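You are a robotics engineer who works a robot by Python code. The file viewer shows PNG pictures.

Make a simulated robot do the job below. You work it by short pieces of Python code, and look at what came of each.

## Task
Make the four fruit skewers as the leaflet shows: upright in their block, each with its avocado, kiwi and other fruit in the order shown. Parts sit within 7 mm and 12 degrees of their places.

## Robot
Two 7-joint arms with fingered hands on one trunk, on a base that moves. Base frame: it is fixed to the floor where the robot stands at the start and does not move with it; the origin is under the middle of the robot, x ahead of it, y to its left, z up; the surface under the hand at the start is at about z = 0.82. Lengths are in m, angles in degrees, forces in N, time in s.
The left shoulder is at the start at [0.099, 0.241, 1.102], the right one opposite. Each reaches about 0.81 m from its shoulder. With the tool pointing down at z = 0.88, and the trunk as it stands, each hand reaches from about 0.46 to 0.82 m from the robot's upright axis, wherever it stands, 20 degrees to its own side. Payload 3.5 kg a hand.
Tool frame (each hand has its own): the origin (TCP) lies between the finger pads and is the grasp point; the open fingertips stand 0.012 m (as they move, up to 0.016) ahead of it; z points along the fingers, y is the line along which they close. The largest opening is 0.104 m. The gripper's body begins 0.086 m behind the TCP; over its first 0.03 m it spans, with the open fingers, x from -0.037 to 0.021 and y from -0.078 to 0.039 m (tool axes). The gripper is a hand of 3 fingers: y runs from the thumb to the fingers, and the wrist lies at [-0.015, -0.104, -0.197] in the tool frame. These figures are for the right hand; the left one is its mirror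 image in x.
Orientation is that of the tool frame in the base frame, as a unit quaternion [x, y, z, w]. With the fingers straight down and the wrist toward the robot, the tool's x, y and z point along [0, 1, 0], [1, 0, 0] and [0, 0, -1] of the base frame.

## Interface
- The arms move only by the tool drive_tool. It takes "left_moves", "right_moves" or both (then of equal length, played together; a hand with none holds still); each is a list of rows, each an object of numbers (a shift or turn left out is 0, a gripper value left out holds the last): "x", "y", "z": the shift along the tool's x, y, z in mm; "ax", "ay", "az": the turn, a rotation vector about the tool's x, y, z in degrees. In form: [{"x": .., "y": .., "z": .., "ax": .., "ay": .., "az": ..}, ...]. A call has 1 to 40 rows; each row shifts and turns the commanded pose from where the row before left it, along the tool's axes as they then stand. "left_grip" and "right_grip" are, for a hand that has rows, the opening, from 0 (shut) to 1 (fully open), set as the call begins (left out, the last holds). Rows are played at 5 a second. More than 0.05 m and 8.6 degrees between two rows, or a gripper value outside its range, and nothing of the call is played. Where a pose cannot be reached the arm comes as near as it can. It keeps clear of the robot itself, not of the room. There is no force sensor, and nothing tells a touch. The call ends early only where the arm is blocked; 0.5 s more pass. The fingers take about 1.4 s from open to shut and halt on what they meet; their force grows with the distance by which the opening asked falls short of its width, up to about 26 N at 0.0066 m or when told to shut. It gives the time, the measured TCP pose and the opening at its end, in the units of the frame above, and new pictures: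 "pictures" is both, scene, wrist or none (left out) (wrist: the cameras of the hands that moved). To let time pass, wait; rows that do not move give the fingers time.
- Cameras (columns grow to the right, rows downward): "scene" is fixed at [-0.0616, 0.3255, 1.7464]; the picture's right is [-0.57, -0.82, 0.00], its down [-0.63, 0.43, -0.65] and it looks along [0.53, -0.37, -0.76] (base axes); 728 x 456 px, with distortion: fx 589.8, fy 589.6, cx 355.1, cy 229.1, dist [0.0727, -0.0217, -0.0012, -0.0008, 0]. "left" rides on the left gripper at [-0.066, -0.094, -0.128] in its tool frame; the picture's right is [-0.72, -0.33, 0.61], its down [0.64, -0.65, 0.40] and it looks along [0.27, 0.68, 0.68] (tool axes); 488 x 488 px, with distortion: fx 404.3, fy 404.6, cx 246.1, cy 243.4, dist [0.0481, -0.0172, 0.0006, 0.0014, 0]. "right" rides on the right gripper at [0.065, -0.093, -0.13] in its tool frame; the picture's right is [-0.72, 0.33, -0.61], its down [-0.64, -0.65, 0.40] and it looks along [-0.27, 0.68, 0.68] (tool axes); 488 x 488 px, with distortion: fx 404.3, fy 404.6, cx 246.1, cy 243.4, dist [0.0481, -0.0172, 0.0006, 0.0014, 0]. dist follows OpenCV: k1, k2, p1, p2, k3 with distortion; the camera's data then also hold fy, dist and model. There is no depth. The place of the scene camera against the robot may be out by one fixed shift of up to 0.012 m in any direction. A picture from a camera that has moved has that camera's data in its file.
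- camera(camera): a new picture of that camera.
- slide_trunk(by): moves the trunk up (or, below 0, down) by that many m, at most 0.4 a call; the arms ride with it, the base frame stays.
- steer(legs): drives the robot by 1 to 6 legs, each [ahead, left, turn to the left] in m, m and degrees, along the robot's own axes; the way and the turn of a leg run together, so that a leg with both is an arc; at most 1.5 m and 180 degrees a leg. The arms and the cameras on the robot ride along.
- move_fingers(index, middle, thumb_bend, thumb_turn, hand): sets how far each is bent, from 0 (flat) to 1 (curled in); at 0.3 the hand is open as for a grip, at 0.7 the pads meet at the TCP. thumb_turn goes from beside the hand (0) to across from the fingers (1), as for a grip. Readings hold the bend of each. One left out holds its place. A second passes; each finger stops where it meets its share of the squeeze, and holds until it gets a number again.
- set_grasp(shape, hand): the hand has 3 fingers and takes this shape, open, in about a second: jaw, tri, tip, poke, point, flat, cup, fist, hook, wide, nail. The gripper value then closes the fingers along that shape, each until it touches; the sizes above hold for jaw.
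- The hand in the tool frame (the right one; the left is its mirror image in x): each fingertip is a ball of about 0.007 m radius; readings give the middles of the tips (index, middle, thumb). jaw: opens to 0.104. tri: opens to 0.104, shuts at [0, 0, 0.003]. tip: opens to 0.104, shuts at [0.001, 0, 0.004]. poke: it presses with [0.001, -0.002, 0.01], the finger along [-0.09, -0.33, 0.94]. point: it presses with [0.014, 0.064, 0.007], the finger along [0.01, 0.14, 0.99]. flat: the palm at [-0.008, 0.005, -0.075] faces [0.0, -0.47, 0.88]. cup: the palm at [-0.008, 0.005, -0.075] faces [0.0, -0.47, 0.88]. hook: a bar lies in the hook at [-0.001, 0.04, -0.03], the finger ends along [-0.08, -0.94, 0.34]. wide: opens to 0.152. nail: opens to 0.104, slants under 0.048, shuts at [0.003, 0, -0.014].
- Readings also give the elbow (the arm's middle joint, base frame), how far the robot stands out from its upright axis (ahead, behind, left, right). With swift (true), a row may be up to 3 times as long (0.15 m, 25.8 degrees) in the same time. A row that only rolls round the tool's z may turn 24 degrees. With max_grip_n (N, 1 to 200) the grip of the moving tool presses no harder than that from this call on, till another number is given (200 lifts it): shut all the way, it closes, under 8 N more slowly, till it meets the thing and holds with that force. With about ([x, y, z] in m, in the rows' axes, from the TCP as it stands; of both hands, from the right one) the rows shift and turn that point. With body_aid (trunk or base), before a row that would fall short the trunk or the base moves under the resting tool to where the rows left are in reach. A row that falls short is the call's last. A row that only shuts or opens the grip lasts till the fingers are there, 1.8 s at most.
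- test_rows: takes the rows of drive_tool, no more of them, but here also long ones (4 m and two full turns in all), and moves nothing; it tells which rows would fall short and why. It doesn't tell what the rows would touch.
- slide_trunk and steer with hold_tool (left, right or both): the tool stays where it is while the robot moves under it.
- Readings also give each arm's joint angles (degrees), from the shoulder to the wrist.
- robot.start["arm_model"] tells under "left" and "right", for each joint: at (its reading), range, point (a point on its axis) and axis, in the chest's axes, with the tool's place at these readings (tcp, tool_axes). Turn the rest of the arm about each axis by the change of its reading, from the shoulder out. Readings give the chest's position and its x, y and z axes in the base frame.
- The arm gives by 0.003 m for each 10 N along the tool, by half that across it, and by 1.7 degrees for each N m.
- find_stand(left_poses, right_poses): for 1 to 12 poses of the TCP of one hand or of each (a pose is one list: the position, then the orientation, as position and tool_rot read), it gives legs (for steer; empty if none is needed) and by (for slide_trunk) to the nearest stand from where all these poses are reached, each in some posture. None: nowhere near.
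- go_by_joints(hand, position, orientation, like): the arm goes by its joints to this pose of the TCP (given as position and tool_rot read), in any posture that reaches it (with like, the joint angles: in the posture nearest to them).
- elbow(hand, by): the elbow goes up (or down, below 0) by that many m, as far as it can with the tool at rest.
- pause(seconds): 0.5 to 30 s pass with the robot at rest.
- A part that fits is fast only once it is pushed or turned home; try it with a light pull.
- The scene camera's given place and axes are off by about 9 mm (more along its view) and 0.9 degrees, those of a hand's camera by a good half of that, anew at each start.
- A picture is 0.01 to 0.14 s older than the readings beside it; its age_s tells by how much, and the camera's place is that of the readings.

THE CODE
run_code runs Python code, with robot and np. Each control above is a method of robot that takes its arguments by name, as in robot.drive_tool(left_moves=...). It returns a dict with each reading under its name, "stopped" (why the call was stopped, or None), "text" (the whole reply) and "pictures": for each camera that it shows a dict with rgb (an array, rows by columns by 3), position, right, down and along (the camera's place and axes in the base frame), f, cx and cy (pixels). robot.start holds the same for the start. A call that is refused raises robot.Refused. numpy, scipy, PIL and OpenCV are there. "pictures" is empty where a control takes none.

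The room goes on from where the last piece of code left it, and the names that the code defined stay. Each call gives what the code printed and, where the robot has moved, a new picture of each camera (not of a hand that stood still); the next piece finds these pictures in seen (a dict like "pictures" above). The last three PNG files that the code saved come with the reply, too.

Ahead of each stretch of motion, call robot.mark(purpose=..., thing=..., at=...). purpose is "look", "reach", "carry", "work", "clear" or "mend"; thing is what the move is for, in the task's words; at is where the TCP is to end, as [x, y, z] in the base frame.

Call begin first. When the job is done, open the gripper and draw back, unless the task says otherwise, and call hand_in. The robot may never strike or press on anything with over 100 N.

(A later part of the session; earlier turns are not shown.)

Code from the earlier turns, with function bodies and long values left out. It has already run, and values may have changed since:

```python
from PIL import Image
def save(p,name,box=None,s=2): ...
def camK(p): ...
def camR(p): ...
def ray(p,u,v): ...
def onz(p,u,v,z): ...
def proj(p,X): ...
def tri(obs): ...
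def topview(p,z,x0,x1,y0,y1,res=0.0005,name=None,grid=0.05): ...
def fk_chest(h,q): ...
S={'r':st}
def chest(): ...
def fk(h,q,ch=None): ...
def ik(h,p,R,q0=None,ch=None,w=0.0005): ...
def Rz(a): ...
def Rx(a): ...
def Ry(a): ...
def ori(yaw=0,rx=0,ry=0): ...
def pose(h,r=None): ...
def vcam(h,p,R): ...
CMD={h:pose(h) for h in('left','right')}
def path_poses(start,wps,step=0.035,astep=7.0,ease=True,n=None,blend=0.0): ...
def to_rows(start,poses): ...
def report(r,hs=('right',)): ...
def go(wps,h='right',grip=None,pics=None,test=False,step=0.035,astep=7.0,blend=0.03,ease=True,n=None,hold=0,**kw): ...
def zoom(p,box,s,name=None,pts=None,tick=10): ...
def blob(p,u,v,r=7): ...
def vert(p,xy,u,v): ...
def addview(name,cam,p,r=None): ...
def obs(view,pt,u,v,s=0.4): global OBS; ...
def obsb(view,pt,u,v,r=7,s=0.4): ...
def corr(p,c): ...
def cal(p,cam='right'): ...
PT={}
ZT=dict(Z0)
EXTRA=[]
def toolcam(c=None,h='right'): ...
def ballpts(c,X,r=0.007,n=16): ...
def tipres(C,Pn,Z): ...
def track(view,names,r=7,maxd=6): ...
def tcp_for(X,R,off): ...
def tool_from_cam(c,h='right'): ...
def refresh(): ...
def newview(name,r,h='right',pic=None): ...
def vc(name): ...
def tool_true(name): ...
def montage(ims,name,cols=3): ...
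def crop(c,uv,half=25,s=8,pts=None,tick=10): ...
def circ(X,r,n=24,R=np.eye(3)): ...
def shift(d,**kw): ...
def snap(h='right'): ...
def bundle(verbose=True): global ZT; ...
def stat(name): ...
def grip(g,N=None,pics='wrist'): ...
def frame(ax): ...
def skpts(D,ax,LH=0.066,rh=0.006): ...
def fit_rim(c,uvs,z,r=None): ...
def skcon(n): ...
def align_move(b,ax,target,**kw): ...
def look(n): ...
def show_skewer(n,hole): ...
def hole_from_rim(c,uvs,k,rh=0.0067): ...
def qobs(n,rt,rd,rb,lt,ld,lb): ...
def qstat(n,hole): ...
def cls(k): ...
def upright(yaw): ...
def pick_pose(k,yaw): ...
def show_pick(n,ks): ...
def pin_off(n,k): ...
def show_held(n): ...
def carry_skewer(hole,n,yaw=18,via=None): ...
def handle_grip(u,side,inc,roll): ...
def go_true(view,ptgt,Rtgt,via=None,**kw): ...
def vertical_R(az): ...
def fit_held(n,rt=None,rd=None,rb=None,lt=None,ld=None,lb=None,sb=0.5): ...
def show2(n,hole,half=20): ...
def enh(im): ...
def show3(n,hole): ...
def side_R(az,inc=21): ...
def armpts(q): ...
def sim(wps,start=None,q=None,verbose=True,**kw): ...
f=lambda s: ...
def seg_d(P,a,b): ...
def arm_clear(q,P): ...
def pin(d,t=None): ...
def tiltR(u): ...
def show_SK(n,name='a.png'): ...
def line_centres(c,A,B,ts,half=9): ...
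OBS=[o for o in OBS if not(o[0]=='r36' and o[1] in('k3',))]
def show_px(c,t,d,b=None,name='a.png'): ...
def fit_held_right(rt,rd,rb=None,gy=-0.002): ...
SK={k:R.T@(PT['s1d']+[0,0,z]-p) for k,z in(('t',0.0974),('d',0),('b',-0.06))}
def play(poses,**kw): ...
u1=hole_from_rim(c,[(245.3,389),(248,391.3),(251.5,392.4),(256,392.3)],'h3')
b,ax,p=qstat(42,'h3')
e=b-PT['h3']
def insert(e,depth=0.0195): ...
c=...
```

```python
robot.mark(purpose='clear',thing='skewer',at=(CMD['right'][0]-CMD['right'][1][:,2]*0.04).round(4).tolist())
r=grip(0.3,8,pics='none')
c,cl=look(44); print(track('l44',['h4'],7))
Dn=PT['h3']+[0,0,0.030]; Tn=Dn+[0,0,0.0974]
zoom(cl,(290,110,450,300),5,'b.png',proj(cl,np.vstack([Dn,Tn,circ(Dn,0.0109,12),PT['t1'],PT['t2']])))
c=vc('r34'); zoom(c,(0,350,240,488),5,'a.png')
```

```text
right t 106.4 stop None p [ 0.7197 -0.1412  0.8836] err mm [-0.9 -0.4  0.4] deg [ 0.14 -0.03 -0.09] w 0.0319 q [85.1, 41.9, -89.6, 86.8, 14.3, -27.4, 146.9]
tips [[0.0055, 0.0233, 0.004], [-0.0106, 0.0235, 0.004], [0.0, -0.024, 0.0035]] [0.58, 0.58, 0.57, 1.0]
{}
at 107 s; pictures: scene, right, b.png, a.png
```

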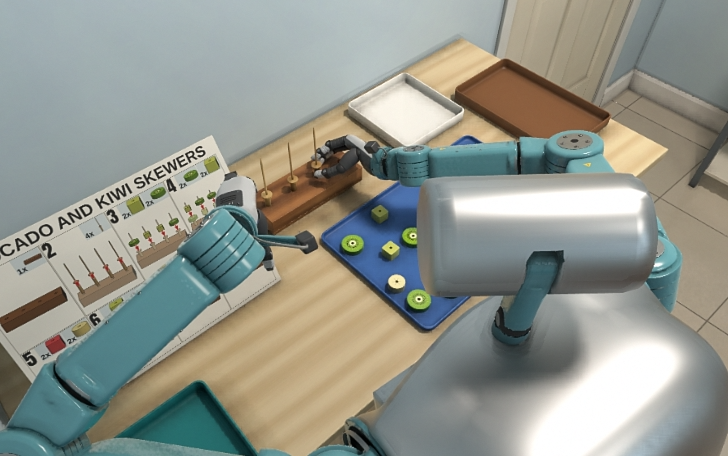

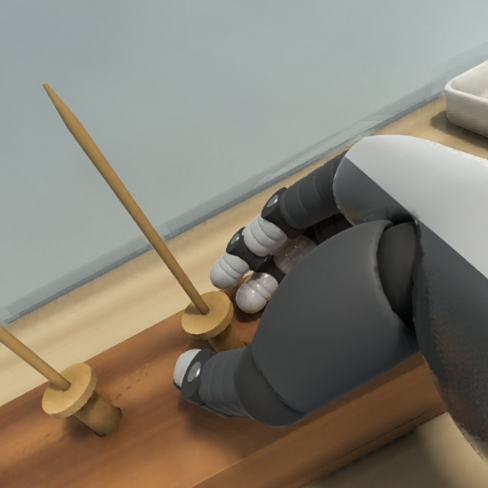

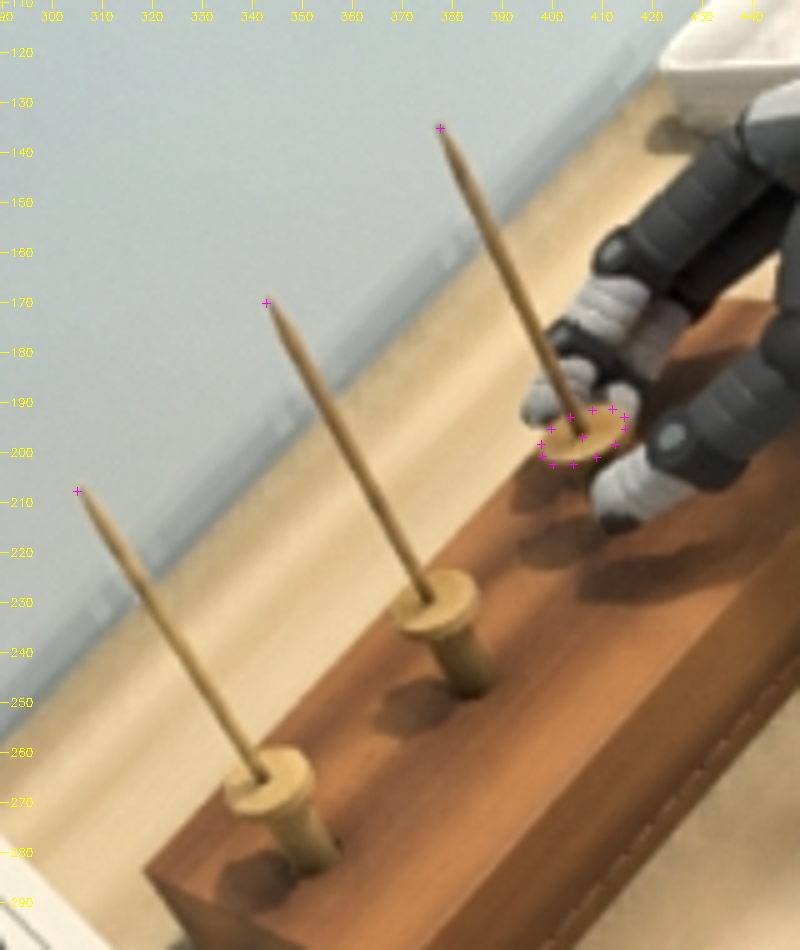

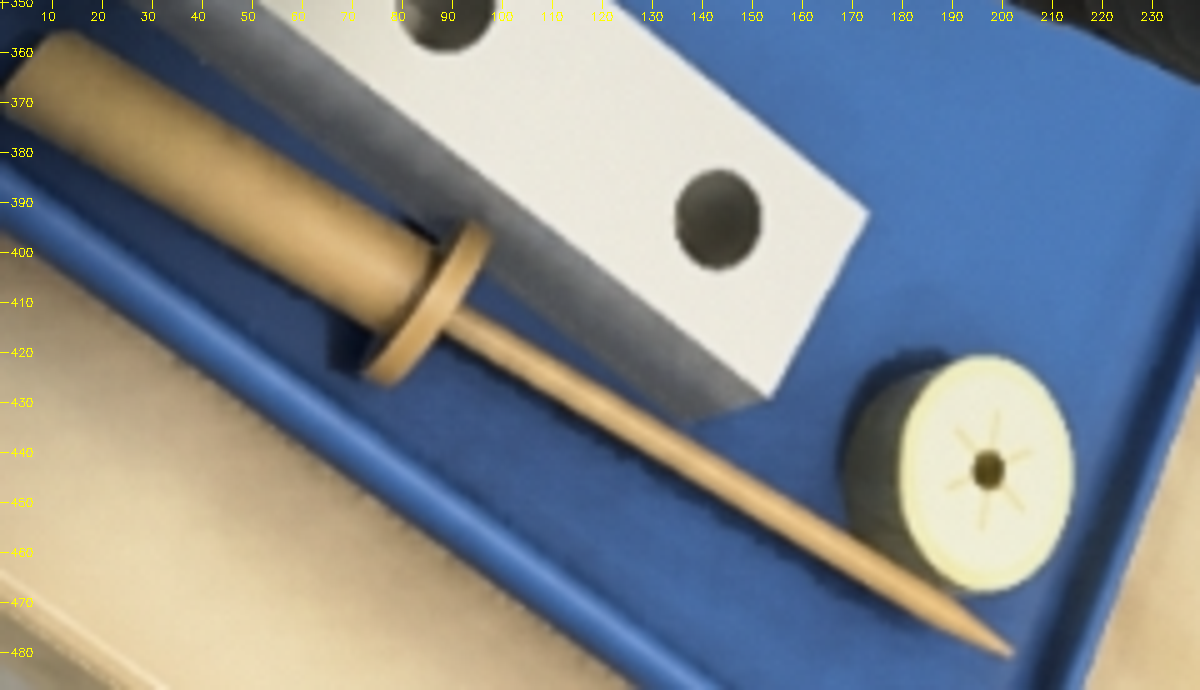

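```python
obs('l44','t3',377.9,134.3,0.6); obs('r44','t3',45.5,85,0.8); obs('r44','d3',206,311.5,0.9); obs('l44','d3',406.3,196.2,0.6); obs('l44','t1',306,207.2,0.6); obs('l44','t2',343.5,169.3,0.6); PT['t3']=Tn; PT['d3']=Dn
obs('r34','o4',143.2,393.3,0.4); bundle(False); c=vc('r34')
print('b2',onz(c,197.3,443.6,ZT['b']),PT['b2'])
FD=onz(c,87.8,411.5,0.8355); FT=onz(c,202,480.3,0.8442); print(FD,FT,np.linalg.norm(FT-FD),np.degrees(np.arctan2(*(FT-FD)[[1,0]])))
FU=(FT-FD)/np.linalg.norm(FT-FD); print('end',FD-0.06*FU)
im=topview(c,0.842,0.32,0.43,-0.56,-0.42,0.00015,'a.png',0.01)
print('holder corners',onz(c,153.5,429.3,0.85),onz(c,173.5,392.3,0.85))
```

```text
b2 [ 0.3951 -0.5068  0.8408] [ 0.3953 -0.507   0.8408]
[ 0.3593 -0.4271  0.8355] [ 0.3769 -0.5228  0.8442] 0.09772510040673751 -79.57198188959225
end [ 0.3485 -0.3683  0.8302]
holder corners [ 0.3752 -0.4681  0.85  ] [ 0.4049 -0.4647  0.85  ]
at 107 s; pictures: a.png
```

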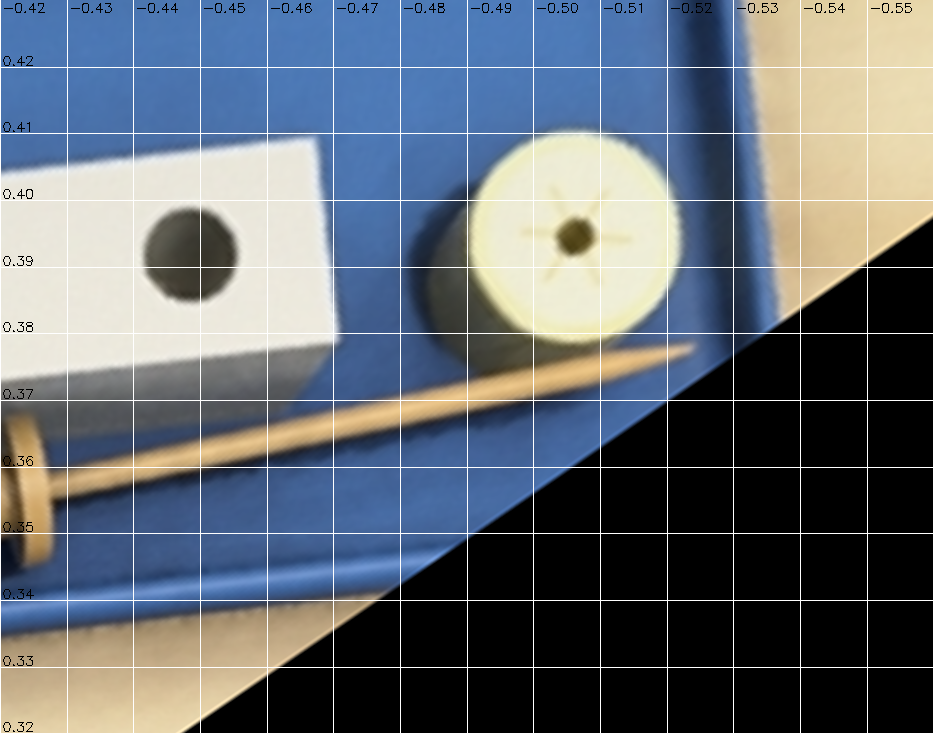

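```python
p0,R0=CMD['right']
Rv=ori(10.4); FING=np.array([-0.0025,0.0233,0.011])
pv=np.r_[PT['b2'][:2],ZT['b']+0.02]-Rv@FING
wps=[(p0-R0[:,2]*0.04+[0,0,0.012],R0),(p0+[-0.06,-0.075,0.10],ori(-22,0,25)),(pv+[0.03,0.02,0.07],Rv),(pv,Rv)]
o=sim(wps); t=go(wps,test=True)
if 'every row is in reach' in t['text']:
    robot.mark(purpose='mend',thing='banana slice that blocks the fallen skewer',at=(pv-[0,0,0.021]).round(4).tolist())
    r=go(wps,pics='wrist'); print(r['right_elbow'],r['right_fingertips'])
    c=newview('r45',r,pic=snap()); print(track('r45',['k2','a2','k1','a3','r1'],9))
    L=line_centres(c,FD,FT,[0.15,0.3,0.45,0.55],11); print([(np.round(a,1),round(b,1),w) for a,b,w in L])
    zoom(c,(0,160,340,440),3.4,'a.png',np.vstack([proj(c,skpts(FD,FU,0.06)),proj(c,[PT['o4'],PT['b2']]),proj(c,circ(PT['b2'],0.016))]),20)
```

```text
[ 0.714 -0.152  0.894] [ 87.  44. -91.  89.  17. -28. 146.] elbow [ 0.325 -0.433  1.036] wrist [ 0.534 -0.257  0.975] 0.0
[ 0.695 -0.18   0.926] [ 100.   50. -100.   96.   33.  -30.  133.] elbow [ 0.313 -0.456  1.084] wrist [ 0.522 -0.28   1.027] 0.0
[ 0.681 -0.195  0.95 ] [ 113.   50. -107.   97.   54.  -38.  111.] elbow [ 0.311 -0.457  1.129] wrist [ 0.524 -0.28   1.084] 0.0
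[ 0.667 -0.21   0.973] [ 121.   48. -109.   96.   68.  -48.   94.] elbow [ 0.312 -0.45   1.16 ] wrist [ 0.526 -0.272  1.136] 0.0
[ 0.634 -0.244  0.979] [ 125.   54. -110.  101.   72.  -53.   82.] elbow [ 0.287 -0.47   1.168] wrist [ 0.504 -0.295  1.154] 0.0
[ 0.588 -0.292  0.972] [ 128.   65. -111.  109.   74.  -54.   70.] elbow [ 0.239 -0.506  1.155] wrist [ 0.465 -0.342  1.152] 0.0
[ 0.542 -0.341  0.964] [ 131.   77. -112.  115.   76.  -57.   54.] elbow [ 0.186 -0.531  1.135] wrist [ 0.425 -0.387  1.149] 0.0
[ 0.497 -0.389  0.957] [ 132.   89. -111.  118.   80.  -60.   37.] elbow [ 0.132 -0.544  1.108] wrist [ 0.386 -0.432  1.146] 0.0
[ 0.451 -0.437  0.95 ] [ 133.  100. -108.  119.   84.  -65.   19.] elbow [ 0.082 -0.545  1.08 ] wrist [ 0.345 -0.476  1.143] 0.0
[ 0.405 -0.485  0.942] [ 134.  109. -105.  118.   88.  -71.    0.] elbow [ 0.038 -0.537  1.056] wrist [ 0.305 -0.519  1.139] 0.0
[ 0.378 -0.504  0.887] [ 132.  117. -111.  119.   86.  -64.   -8.] elbow [ 0.003 -0.524  1.036] wrist [ 0.278 -0.538  1.084] 0.0
[ 0.372 -0.509  0.872] [ 131.  119. -113.  118.   86.  -62.  -10.] elbow [-0.005 -0.52   1.032] wrist [ 0.272 -0.542  1.069] 0.0
every row is in reach
right fingertips at the last pose, as now bent (base frame): [[0.393, -0.498, 0.868], [0.396, -0.515, 0.868], [0.349, -0.513, 0.869]]
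right t 111.4 stop None p [ 0.3696 -0.5111  0.872 ] err mm [-2.3 -2.4  0.2] deg [ 0.09 -0.07 -0.01] w 0.0317 q [138.6, 121.2, -116.0, 118.0, 83.9, -66.6, -11.6]
[-0.0021, -0.5114, 1.0151] [[0.0055, 0.0233, 0.004], [-0.0106, 0.0235, 0.004], [0.0, -0.0226, 0.0028]]
{'k2': ([-0.3, 2.9], 7.6), 'a2': ([-0.2, 2.7], 6.8), 'k1': ([0.0, 2.3], 4.6)}
[(array([ 59.1, 240.1]), np.float64(4.2), np.float64(9.0)), (array([ 88.3, 260.2]), np.float64(4.0), np.float64(9.5)), (array([116.1, 279.7]), np.float64(4.1), np.float64(9.25)), (array([134. , 292.3]), np.float64(4.1), np.float64(9.75))]
at 111 s; pictures: scene, right, a.png
```

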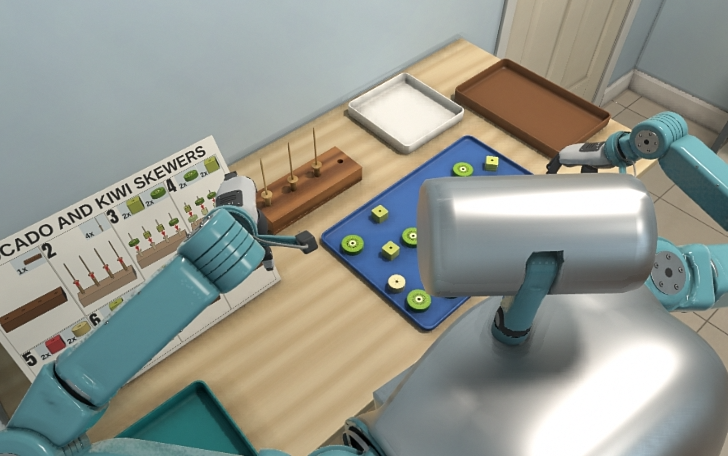

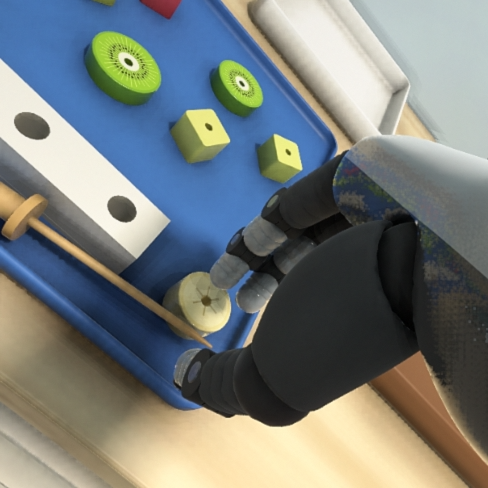

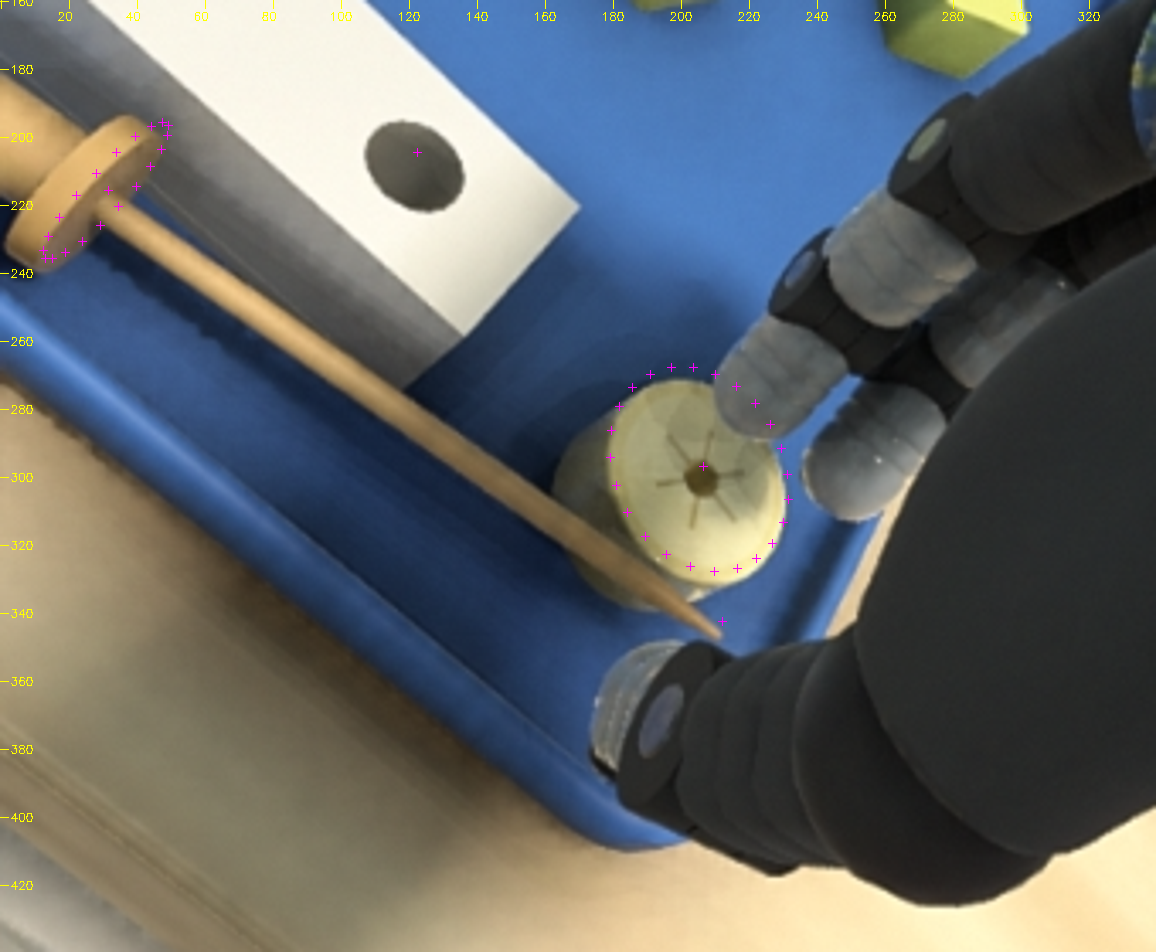

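```python
obs('r45','o4',121.8,208.6,0.4); obsb('r45','b2',206.2,300.8,10); obs('r34','b2',197.3,443.6,0.4)
PT['q45d']=FD.copy(); PT['q45t']=FT.copy()
obs('r45','q45d',30.2,219,0.7); obs('r45','q45t',211.4,346.3,0.6); obs('r34','q45d',87.8,411.5,0.6); obs('r34','q45t',202,480.3,0.6)
EXTRA.append(lambda C,Pn,Z:np.r_[(np.linalg.norm(Pn['q45d']-Pn['q45t'])-0.0976)/0.0005,(Pn['q45t'][2]-Pn['q45d'][2]-0.0086)/0.0007])
bundle(); p,R=stat('r45'); FD,FT=PT['q45d'].copy(),PT['q45t'].copy(); FU=(FT-FD)/np.linalg.norm(FT-FD); print(FD,FT,PT['b2'])
dp=CMD['right'][0]-p; R0=CMD['right'][1]
pt=np.r_[PT['b2'][:2]-[0.002,0],ZT['b']]-R@FING+dp
dx=np.array([0.016,0.002,0])
poses=[(pt+[0,0,0.010],R0),(pt+[0,0,0.002],R0),(pt-[0,0,0.0012],R0)]+[(pt-[0,0,0.0012]+dx*s,R0) for s in(0.15,0.4,0.7,1.0)]+[(pt+dx+[0,0,0.006],R0)]
Rp=ori(10.4,0,-5)   # tool x along the skewer
print(Rp[:,0],-FU)
GP=np.array([-0.0025,-0.001,0.0038]); SG=0.0605
pg=FD+SG*FU-Rp@GP; print(pg)
poses+=path_poses(poses[-1],[(pg+dp+[0,0,0.022],Rp)],step=0.018)
r=play(poses,pictures='wrist')
c=newview('r46',r,pic=snap()); print(track('r46',['k2','a2','k1','a3','r1'],9))
L=line_centres(c,FD,FT,[0.15,0.3,0.45,0.55],11); print([(np.round(a,1),round(b,1),w) for a,b,w in L])
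zoom(c,(0,160,340,440),3.4,'a.png',np.vstack([proj(c,skpts(FD,FU,0.06)),proj(c,[PT['o4'],PT['b2']]),proj(c,circ(PT['b2']+dx,0.016))]),20)
```

```text
right [6.8 1.7 1. ] [-0.1   0.32 -0.4 ] +- [0.3 0.3 0.4] [0.05 0.06 0.05]
{'a': 0.8448, 'b': 0.8408, 'h': 0.8598, 'k': 0.8369, 'o': 0.8499, 'r': 0.8447, 'sd': 0.8901, 'st': 0.9878, 'zd': 0.8898, 'zt': 0.9872} cost 92.0 n 382
big [('r16', 'q16b', [1.6, -1.3]), ('r18', 'q18b', [1.5, -0.7]), ('r25', 'q24t', [-2.3, -1.4]), ('r30', 'q30t', [4.9, 0.7]), ('r6', 's2t', [-0.4, -1.0])]
r45 true [ 0.3707 -0.5104  0.8721] true-cmd mm [-1.2 -1.7  0.2] [ 0.11 -0.21 -0.08]
[ 0.359  -0.4269  0.8361] [ 0.3765 -0.5226  0.8446] [ 0.3952 -0.5071  0.8408]
[-0.1798  0.9798 -0.0872] [-0.1795  0.9799 -0.0875]
[ 0.3704 -0.4833  0.8449]
right t 114.1 stop None p [ 0.3712 -0.4817  0.8661] err mm [-0.3 -0.1 -0.6] deg [ 0.03  0.04 -0.25] w 0.0329 q [136.6, 121.6, -117.8, 127.6, 73.9, -64.8, -2.6]
{'k2': ([-1.1, -0.2], 7.5), 'a2': ([-1.0, -0.1], 6.7), 'k1': ([-0.9, 0.0], 4.6)}
[(array([108.7, 280.3]), np.float64(1.8), np.float64(10.0)), (array([135.9, 301. ]), np.float64(1.6), np.float64(9.75)), (array([162.2, 320.3]), np.float64(1.0), np.float64(9.5)), (array([178.9, 332.9]), np.float64(0.9), np.float64(9.25))]
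at 114 s; pictures: scene, right, a.png
```

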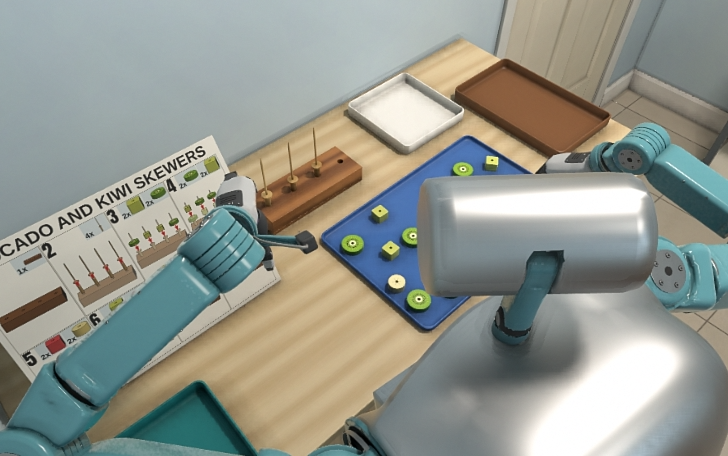

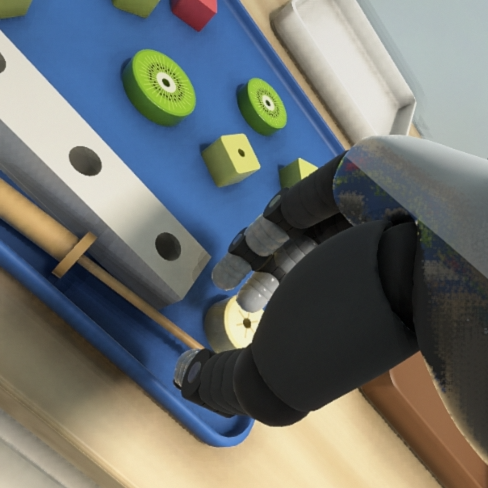

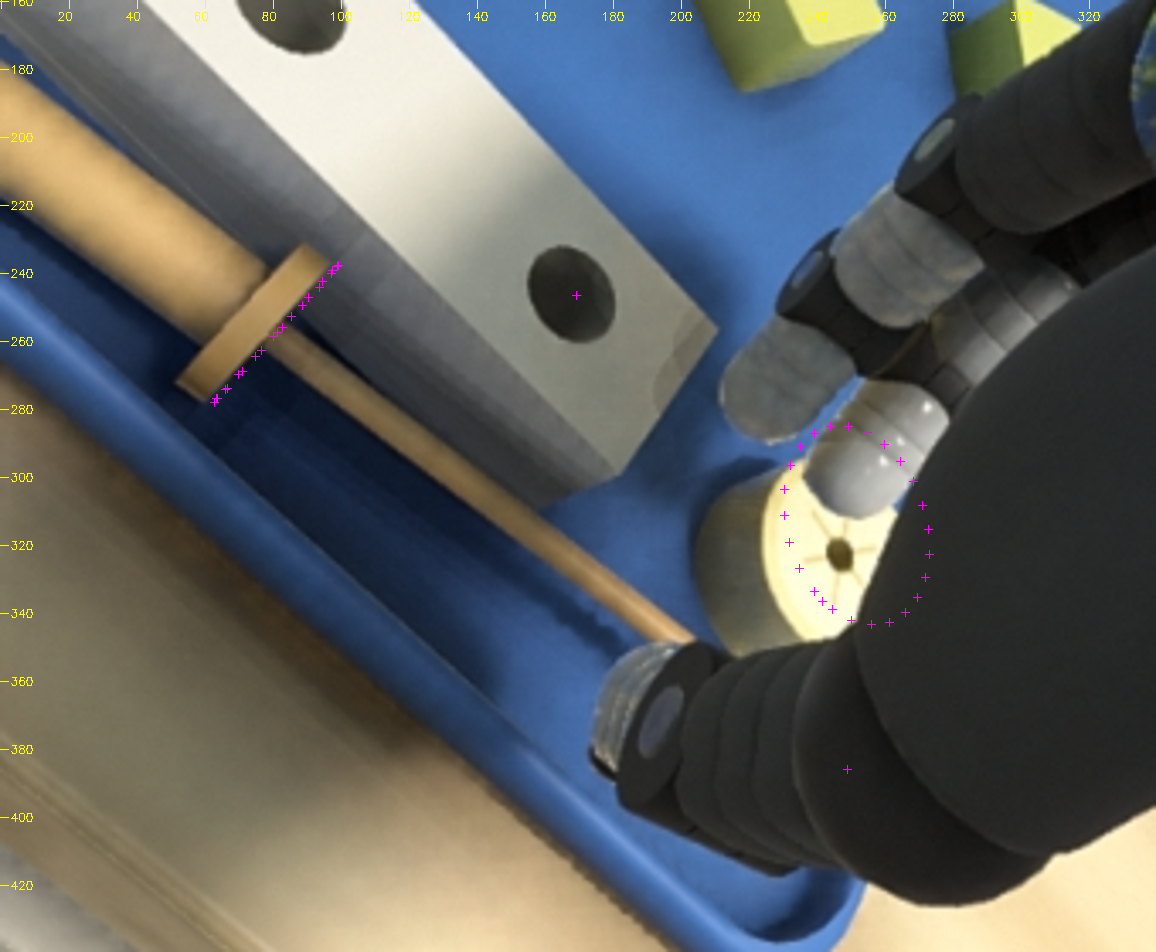

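```python
obs('r46','o4',167.7,246,0.4); obs('r46','o3',85,161,0.6)
print(obsb('r46','b3',246.7,322.5,9)); PT['b3']=onz(vc('r46'),246.7,322.5,ZT['b'])
bundle(False); p,R=stat('r46'); c=vc('r46'); print('banana',PT['b3'])
FD,FT=PT['q45d'].copy(),PT['q45t'].copy()
L=line_centres(c,FD,FT,[0.15,0.3,0.45,0.55,0.62],11); print([(round(b,1),w) for a,b,w in L])
Pn=np.array([onz(c,*a,FD[2]+(FT[2]-FD[2])*t) for (a,b,w),t in zip(L,[0.15,0.3,0.45,0.55,0.62])]); k=np.polyfit(Pn[:,1],Pn[:,0],1); print(k,np.polyval(k,[FD[1],FT[1]]),FD[0],FT[0])
FD[0],FT[0]=np.polyval(k,[FD[1],FT[1]]); FU=(FT-FD)/np.linalg.norm(FT-FD)
Rp=ori(np.degrees(np.arctan2(FU[1],FU[0]))+90,0,-5); SG=0.060
pg=FD+SG*FU-Rp@GP
for nm,X in dict(i=(0.006,0.013,0.004),m=(-0.011,0.013,0.004),t=(0,-0.0135,0.003)).items():
    W=pg+Rp@X; print(nm,W,'to banana',np.linalg.norm(W[:2]-PT['b3'][:2])-0.016,'to holder end',-(W[1]-(-0.4681+(W[0]-0.3752)*0.114)))
```

```text
(np.float64(246.62), np.float64(322.82), np.float64(9.1))
r46 true [ 0.3711 -0.4822  0.8677] true-cmd mm [-0.4 -0.6  1. ] [-0.03  0.05 -0.28]
banana [ 0.4043 -0.5059  0.8407]
[(np.float64(1.0), np.float64(10.0)), (np.float64(0.9), np.float64(9.75)), (np.float64(0.5), np.float64(9.5)), (np.float64(0.2), np.float64(9.0)), (np.float64(0.2), np.float64(9.0))]
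[-0.1918  0.2765] [0.3584 0.3767] 0.3590311141793716 0.3765360812789015
i [ 0.3818 -0.4747  0.8403] to banana 0.022489800545436457 to holder end 0.007328959834378979
m [ 0.385  -0.4913  0.8418] to banana 0.008188238989789962 to holder end 0.024324745966697425
t [ 0.3569 -0.4855  0.8419] to banana 0.03560811165614623 to holder end 0.01526534351704617
at 114 s; pictures: none, as the robot has not moved
```

```python
SG=0.0625; GP=np.array([-0.0025,0.0003,0.0038]); pg=FD+SG*FU-Rp@GP
p,R=tool_true('r46'); pc,Rc=CMD['right']; dp=pc-p; Rt=Rc@R.T@Rp
robot.mark(purpose='mend',thing='fallen skewer',at=pg.round(4).tolist())
r=play([(pg+dp+[0,0,z],Rt) for z in(0.021,0.019,0.016,0.009,0.003,0.0)],right_grip=0.11,pictures='wrist'); print(r['right_fingertips'])
c=newview('r47',r,pic=snap()); print(track('r47',['k2','a2','k1'],9))
zoom(c,(0,160,340,440),3.4,'a.png',np.vstack([proj(c,skpts(FD,FU,0.06)),proj(c,[PT['o4'],PT['o3']])]+[ballpts(toolcam(),X) for X in r['right_fingertips']]),20)
```

```text
right t 115.7 stop None p [ 0.3687 -0.4858  0.8434] err mm [-1.  -1.1 -0.6] deg [0.23 0.24 0.06] w 0.0143 q [136.8, 122.9, -121.9, 125.6, 72.8, -61.2, -6.0]
[[0.0058, 0.012, 0.0031], [-0.0113, 0.0122, 0.0033], [0.0, -0.0125, 0.0023]]
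{'k2': ([-0.5, -0.0], 7.5), 'a2': ([-0.3, 0.1], 6.5), 'k1': ([-0.4, 0.0], 4.4)}
at 116 s; pictures: scene, right, a.png
```

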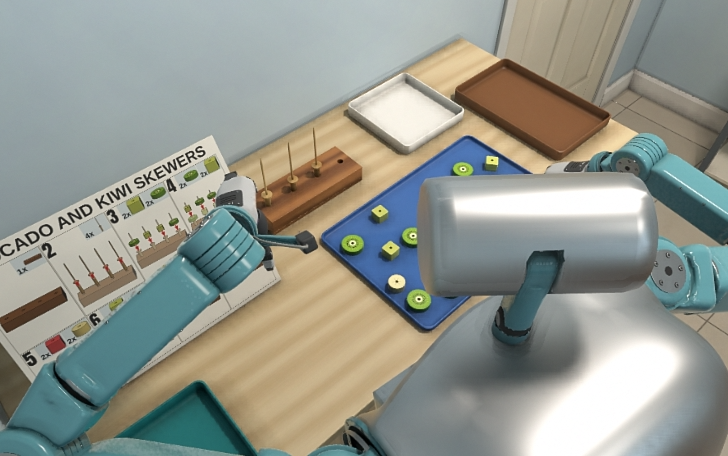

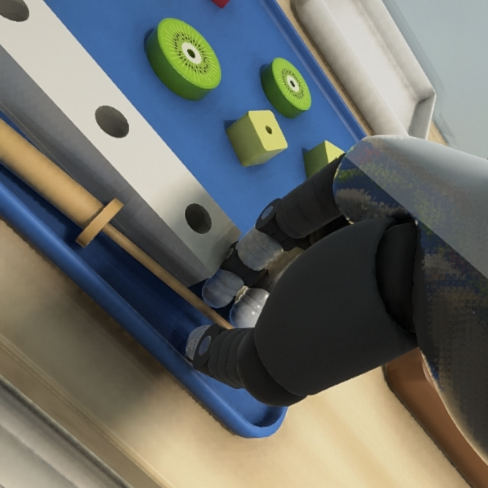

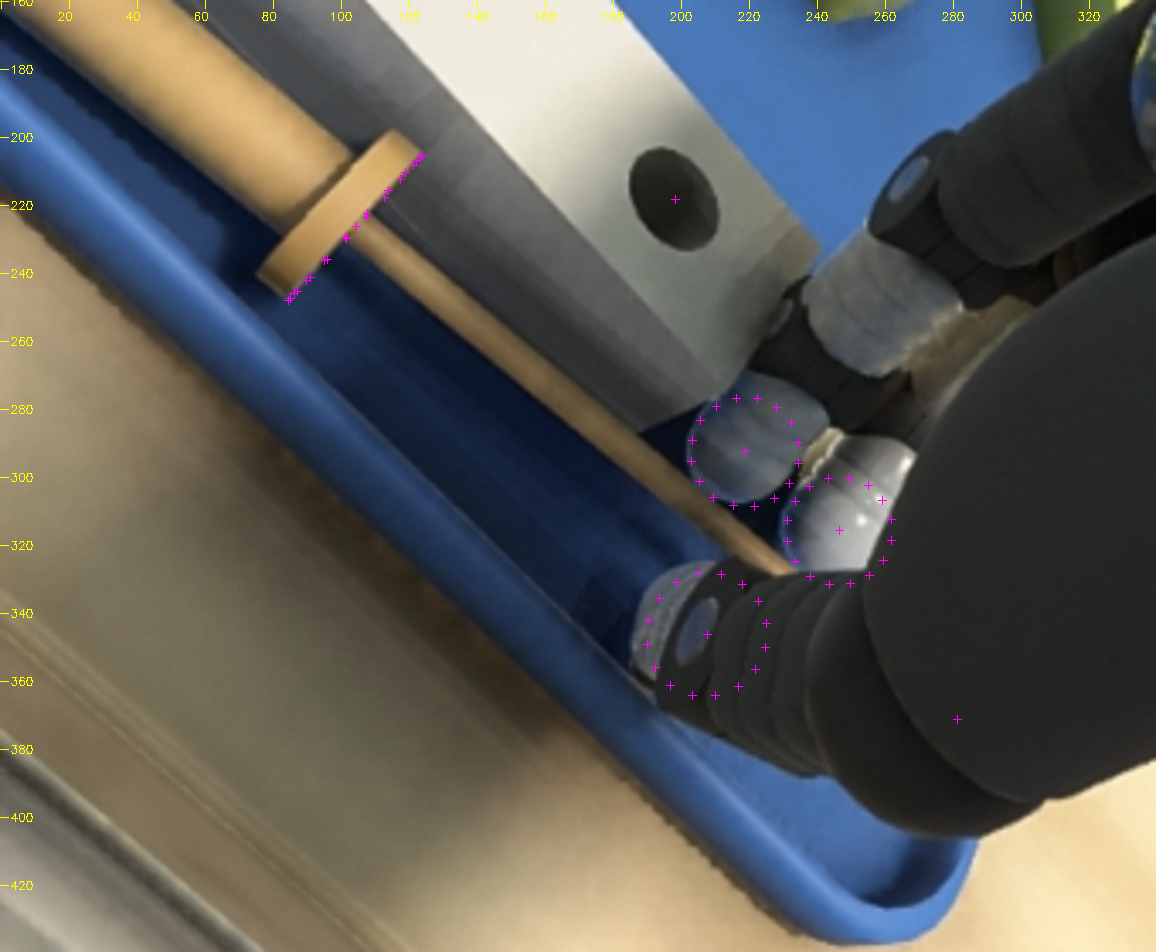

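```python
import inspect
c=vc('r47'); p,R=tool_true('r47')
FD=PT['q45d']; FT=PT['q45t']
print('tool d',R.T@(FD-p),'tool t',R.T@(FT-p))
print(S['r']['right_fingertips'])
Image.fromarray(np.asarray(c['rgb']).astype(np.uint8)).resize((976,976),Image.BICUBIC).save('a.png')
```

```text
tool d [0.06   0.0016 0.0027] tool t [-0.0376  0.0002  0.0024]
[[0.0058, 0.012, 0.0031], [-0.0113, 0.0122, 0.0033], [0.0, -0.0125, 0.0023]]
at 116 s; pictures: a.png
```

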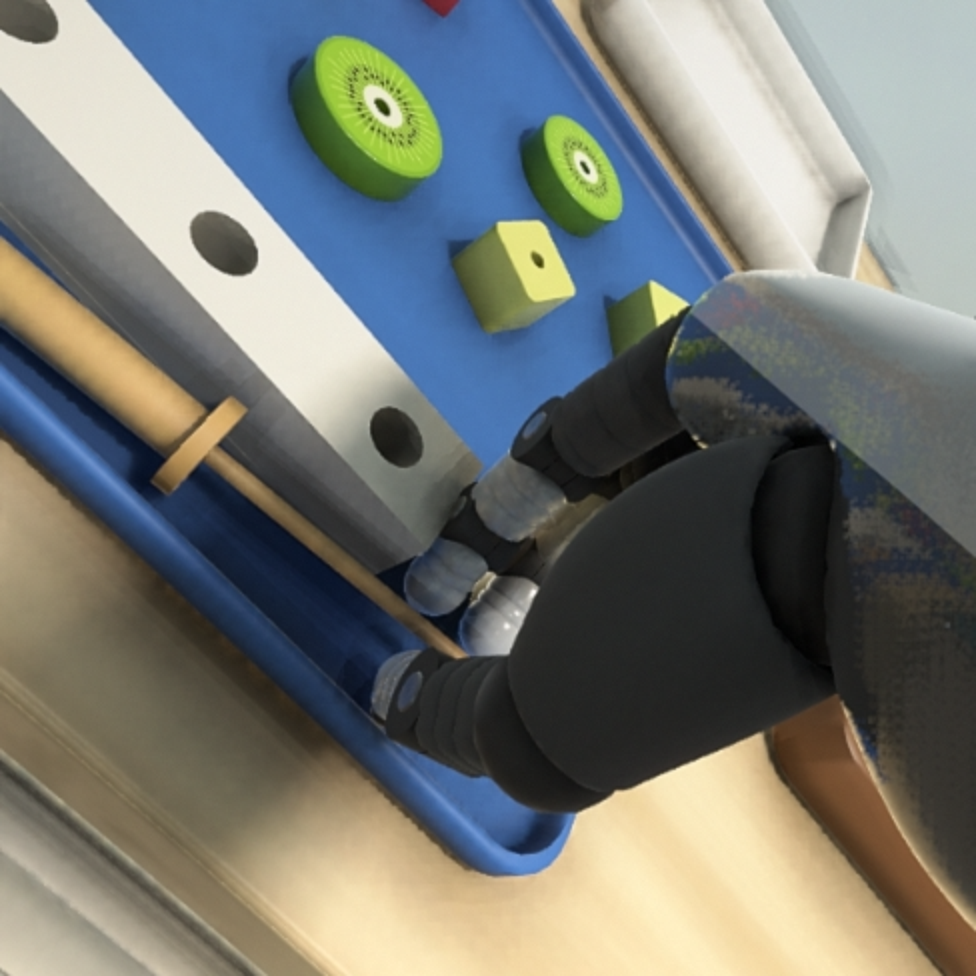

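```python
c=vc('r47')
print([o for o in OBS if o[0]=='r47'])
for k in ['o3','o4','k2','k1','a2']: print(k,proj(c,PT[k]))
obs('r47','o4',198.0,218.3,0.5)
bundle()
c=vc('r47'); p,R=tool_true('r47')
FD=PT['q45d']; FT=PT['q45t']
print('tool d',R.T@(FD-p),'tool t',R.T@(FT-p)); print(stat('r47'))
for m,e,w in line_centres(c,FD,FT,[0.12,0.2,0.3,0.4,0.5,0.58]): print(np.round(m,1),round(e,2),w)
```

```text
[('r47', 'k2', 190.84, 53.04, 0.4), ('r47', 'a2', 268.39, 129.55, 0.4), ('r47', 'k1', 292.06, 83.37, 0.4)]
o3 [112.4652 121.5355]
o4 [198.3222 218.1489]
k2 [191.3434  53.0608]
k1 [292.4231  83.3408]
a2 [268.6683 129.4322]
right [6.8 1.8 1. ] [-0.1   0.32 -0.39] +- [0.3 0.3 0.4] [0.05 0.06 0.05]
{'a': 0.8447, 'b': 0.8407, 'h': 0.8597, 'k': 0.8369, 'o': 0.8498, 'r': 0.8447, 'sd': 0.89, 'st': 0.9877, 'zd': 0.8897, 'zt': 0.9872} cost 92.7 n 392
big [('r16', 'q16b', [1.6, -1.3]), ('r18', 'q18b', [1.5, -0.7]), ('r25', 'q24t', [-2.3, -1.4]), ('r30', 'q30t', [4.9, 0.7]), ('r6', 's2t', [-0.4, -1.0])]
tool d [0.06   0.0014 0.0027] tool t [-0.0375  0.0001  0.0025]
r47 true [ 0.3692 -0.4857  0.8438] true-cmd mm [-0.6 -1.  -0.2] [0.11 0.16 0.  ]
(array([ 0.3692, -0.4857,  0.8438]), array([[-0.1927,  0.9811,  0.0149],
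       [ 0.9776,  0.1933, -0.0831],
       [-0.0844, -0.0015, -0.9964]]))
[128.8 246.2] 0.75 11.0
[144.2 259.2] 1.0 10.5
[163.1 274.8] 1.0 10.5
[181.3 290. ] 1.0 10.0
[199.  304.7] 1.0 9.5
[213.3 315.4] 0.12 9.75
at 116 s; pictures: none, as the robot has not moved
```

```python
robot.mark(purpose='mend',thing='fourth skewer (grip it where it lies)',at=CMD['right'][0].round(4).tolist())
r=grip(0,N=3,pics='wrist')
c=newview('r48',r)
p,R=tool_true('r48')
FD=PT['q45d']; FT=PT['q45t']
ax=(FT-FD)/np.linalg.norm(FT-FD)
zoom(c,(0,100,300,400),3,'a.png',proj(c,skpts(FD,ax,0.06)),20);
```

```text
right t 116.4 stop None p [ 0.3686 -0.4857  0.8435] err mm [-1.1 -1.  -0.5] deg [0.23 0.24 0.06] w 0.0113 q [136.8, 122.9, -121.9, 125.6, 72.9, -61.3, -6.0]
tips [[0.0065, 0.011, 0.0033], [-0.0109, 0.0114, 0.0033], [0.0003, -0.0095, 0.0021]] [0.69, 0.67, 0.66, 1.0]
at 117 s; pictures: scene, right, a.png
```

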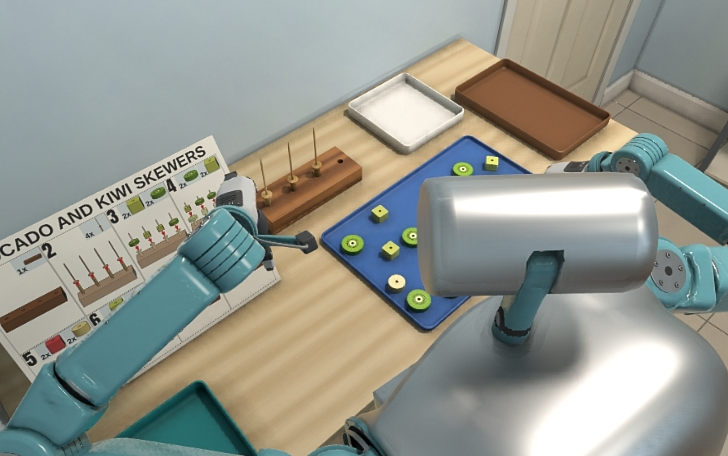

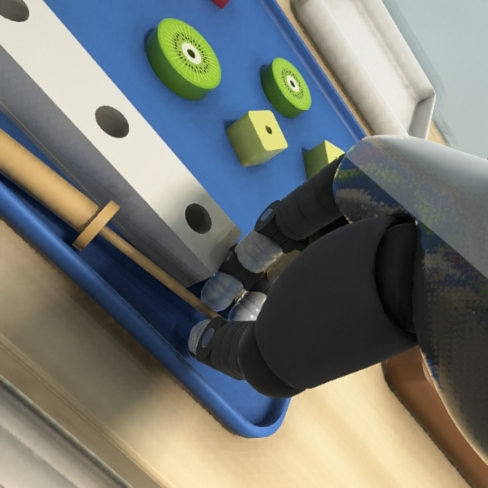

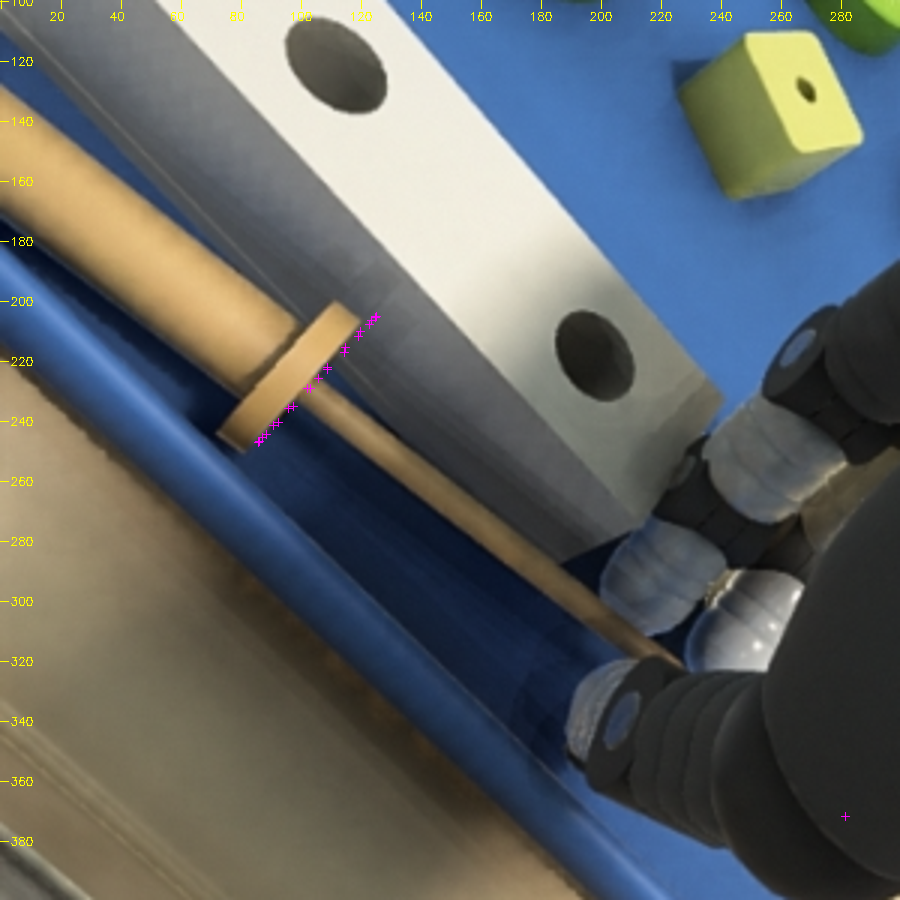

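```python
r=robot.pause(seconds=0.5); S['r']=r; report(r); print(r['right_fingertips'],r['right_bend'])
c=newview('r48',r,'right',snap('right'))
p,R=tool_true('r48')
zoom(c,(60,180,300,380),4,'a.png',None,20);
```

```text
right t 117.4 stop None p [ 0.3687 -0.4857  0.8435] err mm [-1.  -1.  -0.5] deg [0.23 0.24 0.06] w 0.0082 q [136.8, 122.9, -121.9, 125.6, 72.9, -61.3, -6.0]
[[0.0061, 0.0087, 0.0025], [-0.0112, 0.0091, 0.0028], [0.0017, -0.0089, 0.0025]] [0.7, 0.69, 0.67, 1.0]
at 117 s; pictures: scene, a.png
```

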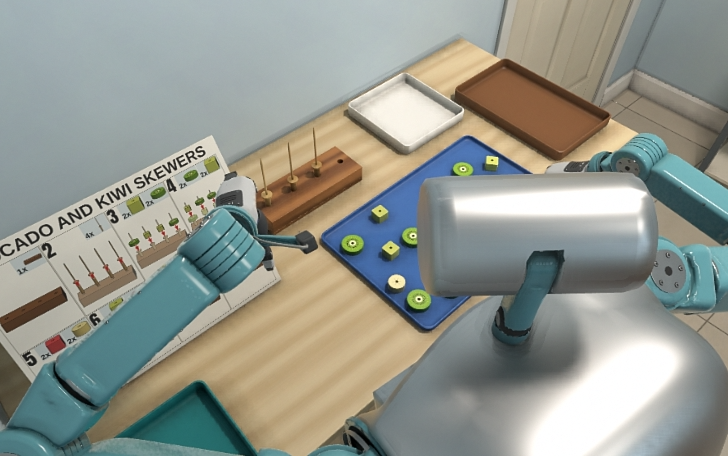

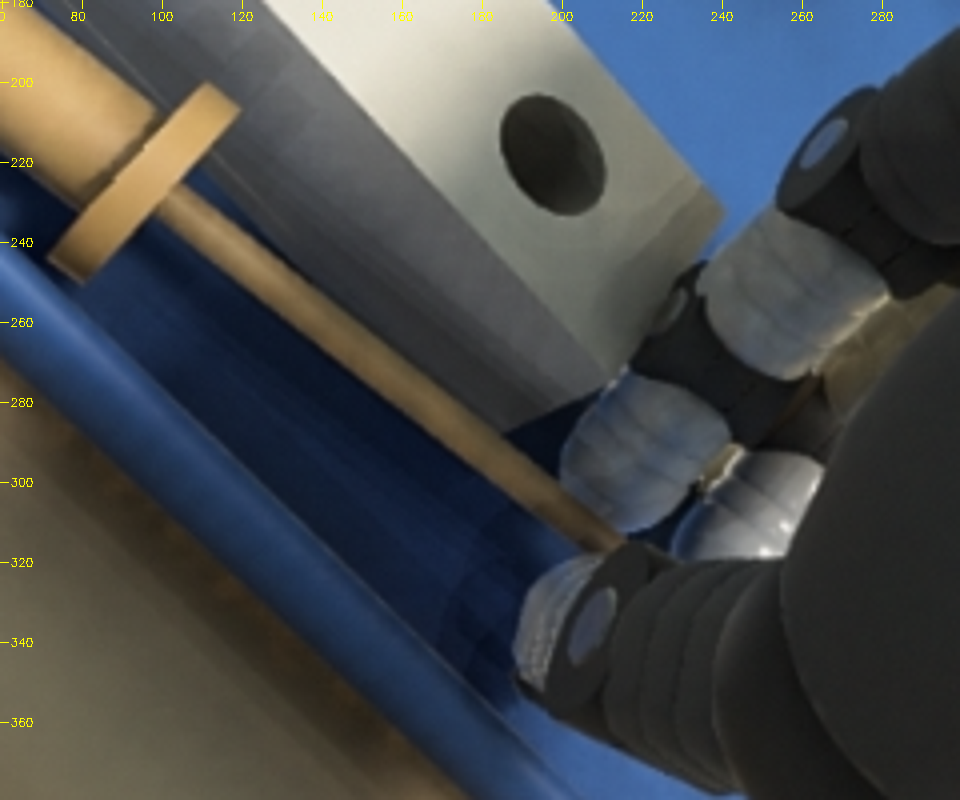

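```python
p0,R0=CMD['right']
robot.mark(purpose='mend',thing='fourth skewer (lift it from the tray)',at=(p0+[0,0,0.014]).round(4).tolist())
r=play([(p0+[0,0,z],R0) for z in (0.0015,0.004,0.008,0.012,0.014)],pictures='wrist')
print(r['right_fingertips'])
c=newview('r49',r)
cz=snap('right')
print(np.abs(np.asarray(cz['rgb']).astype(float)-np.asarray(c['rgb'])).mean())
montage([zoom(vc('r48'),(0,100,300,400),2,None,None,20),zoom(c,(0,100,300,400),2,None,None,20)],'a.png');
```

```text
right t 118.7 stop None p [ 0.3695 -0.4851  0.8571] err mm [-0.2 -0.4 -0.9] deg [0.23 0.24 0.06] w 0.0002 q [136.5, 122.4, -119.3, 126.2, 74.4, -63.1, -5.5]
[[0.0062, 0.006, 0.0053], [-0.011, 0.0035, 0.0043], [-0.0002, -0.0046, 0.0035]]
3.3714727223864553
at 119 s; pictures: scene, right, a.png
```

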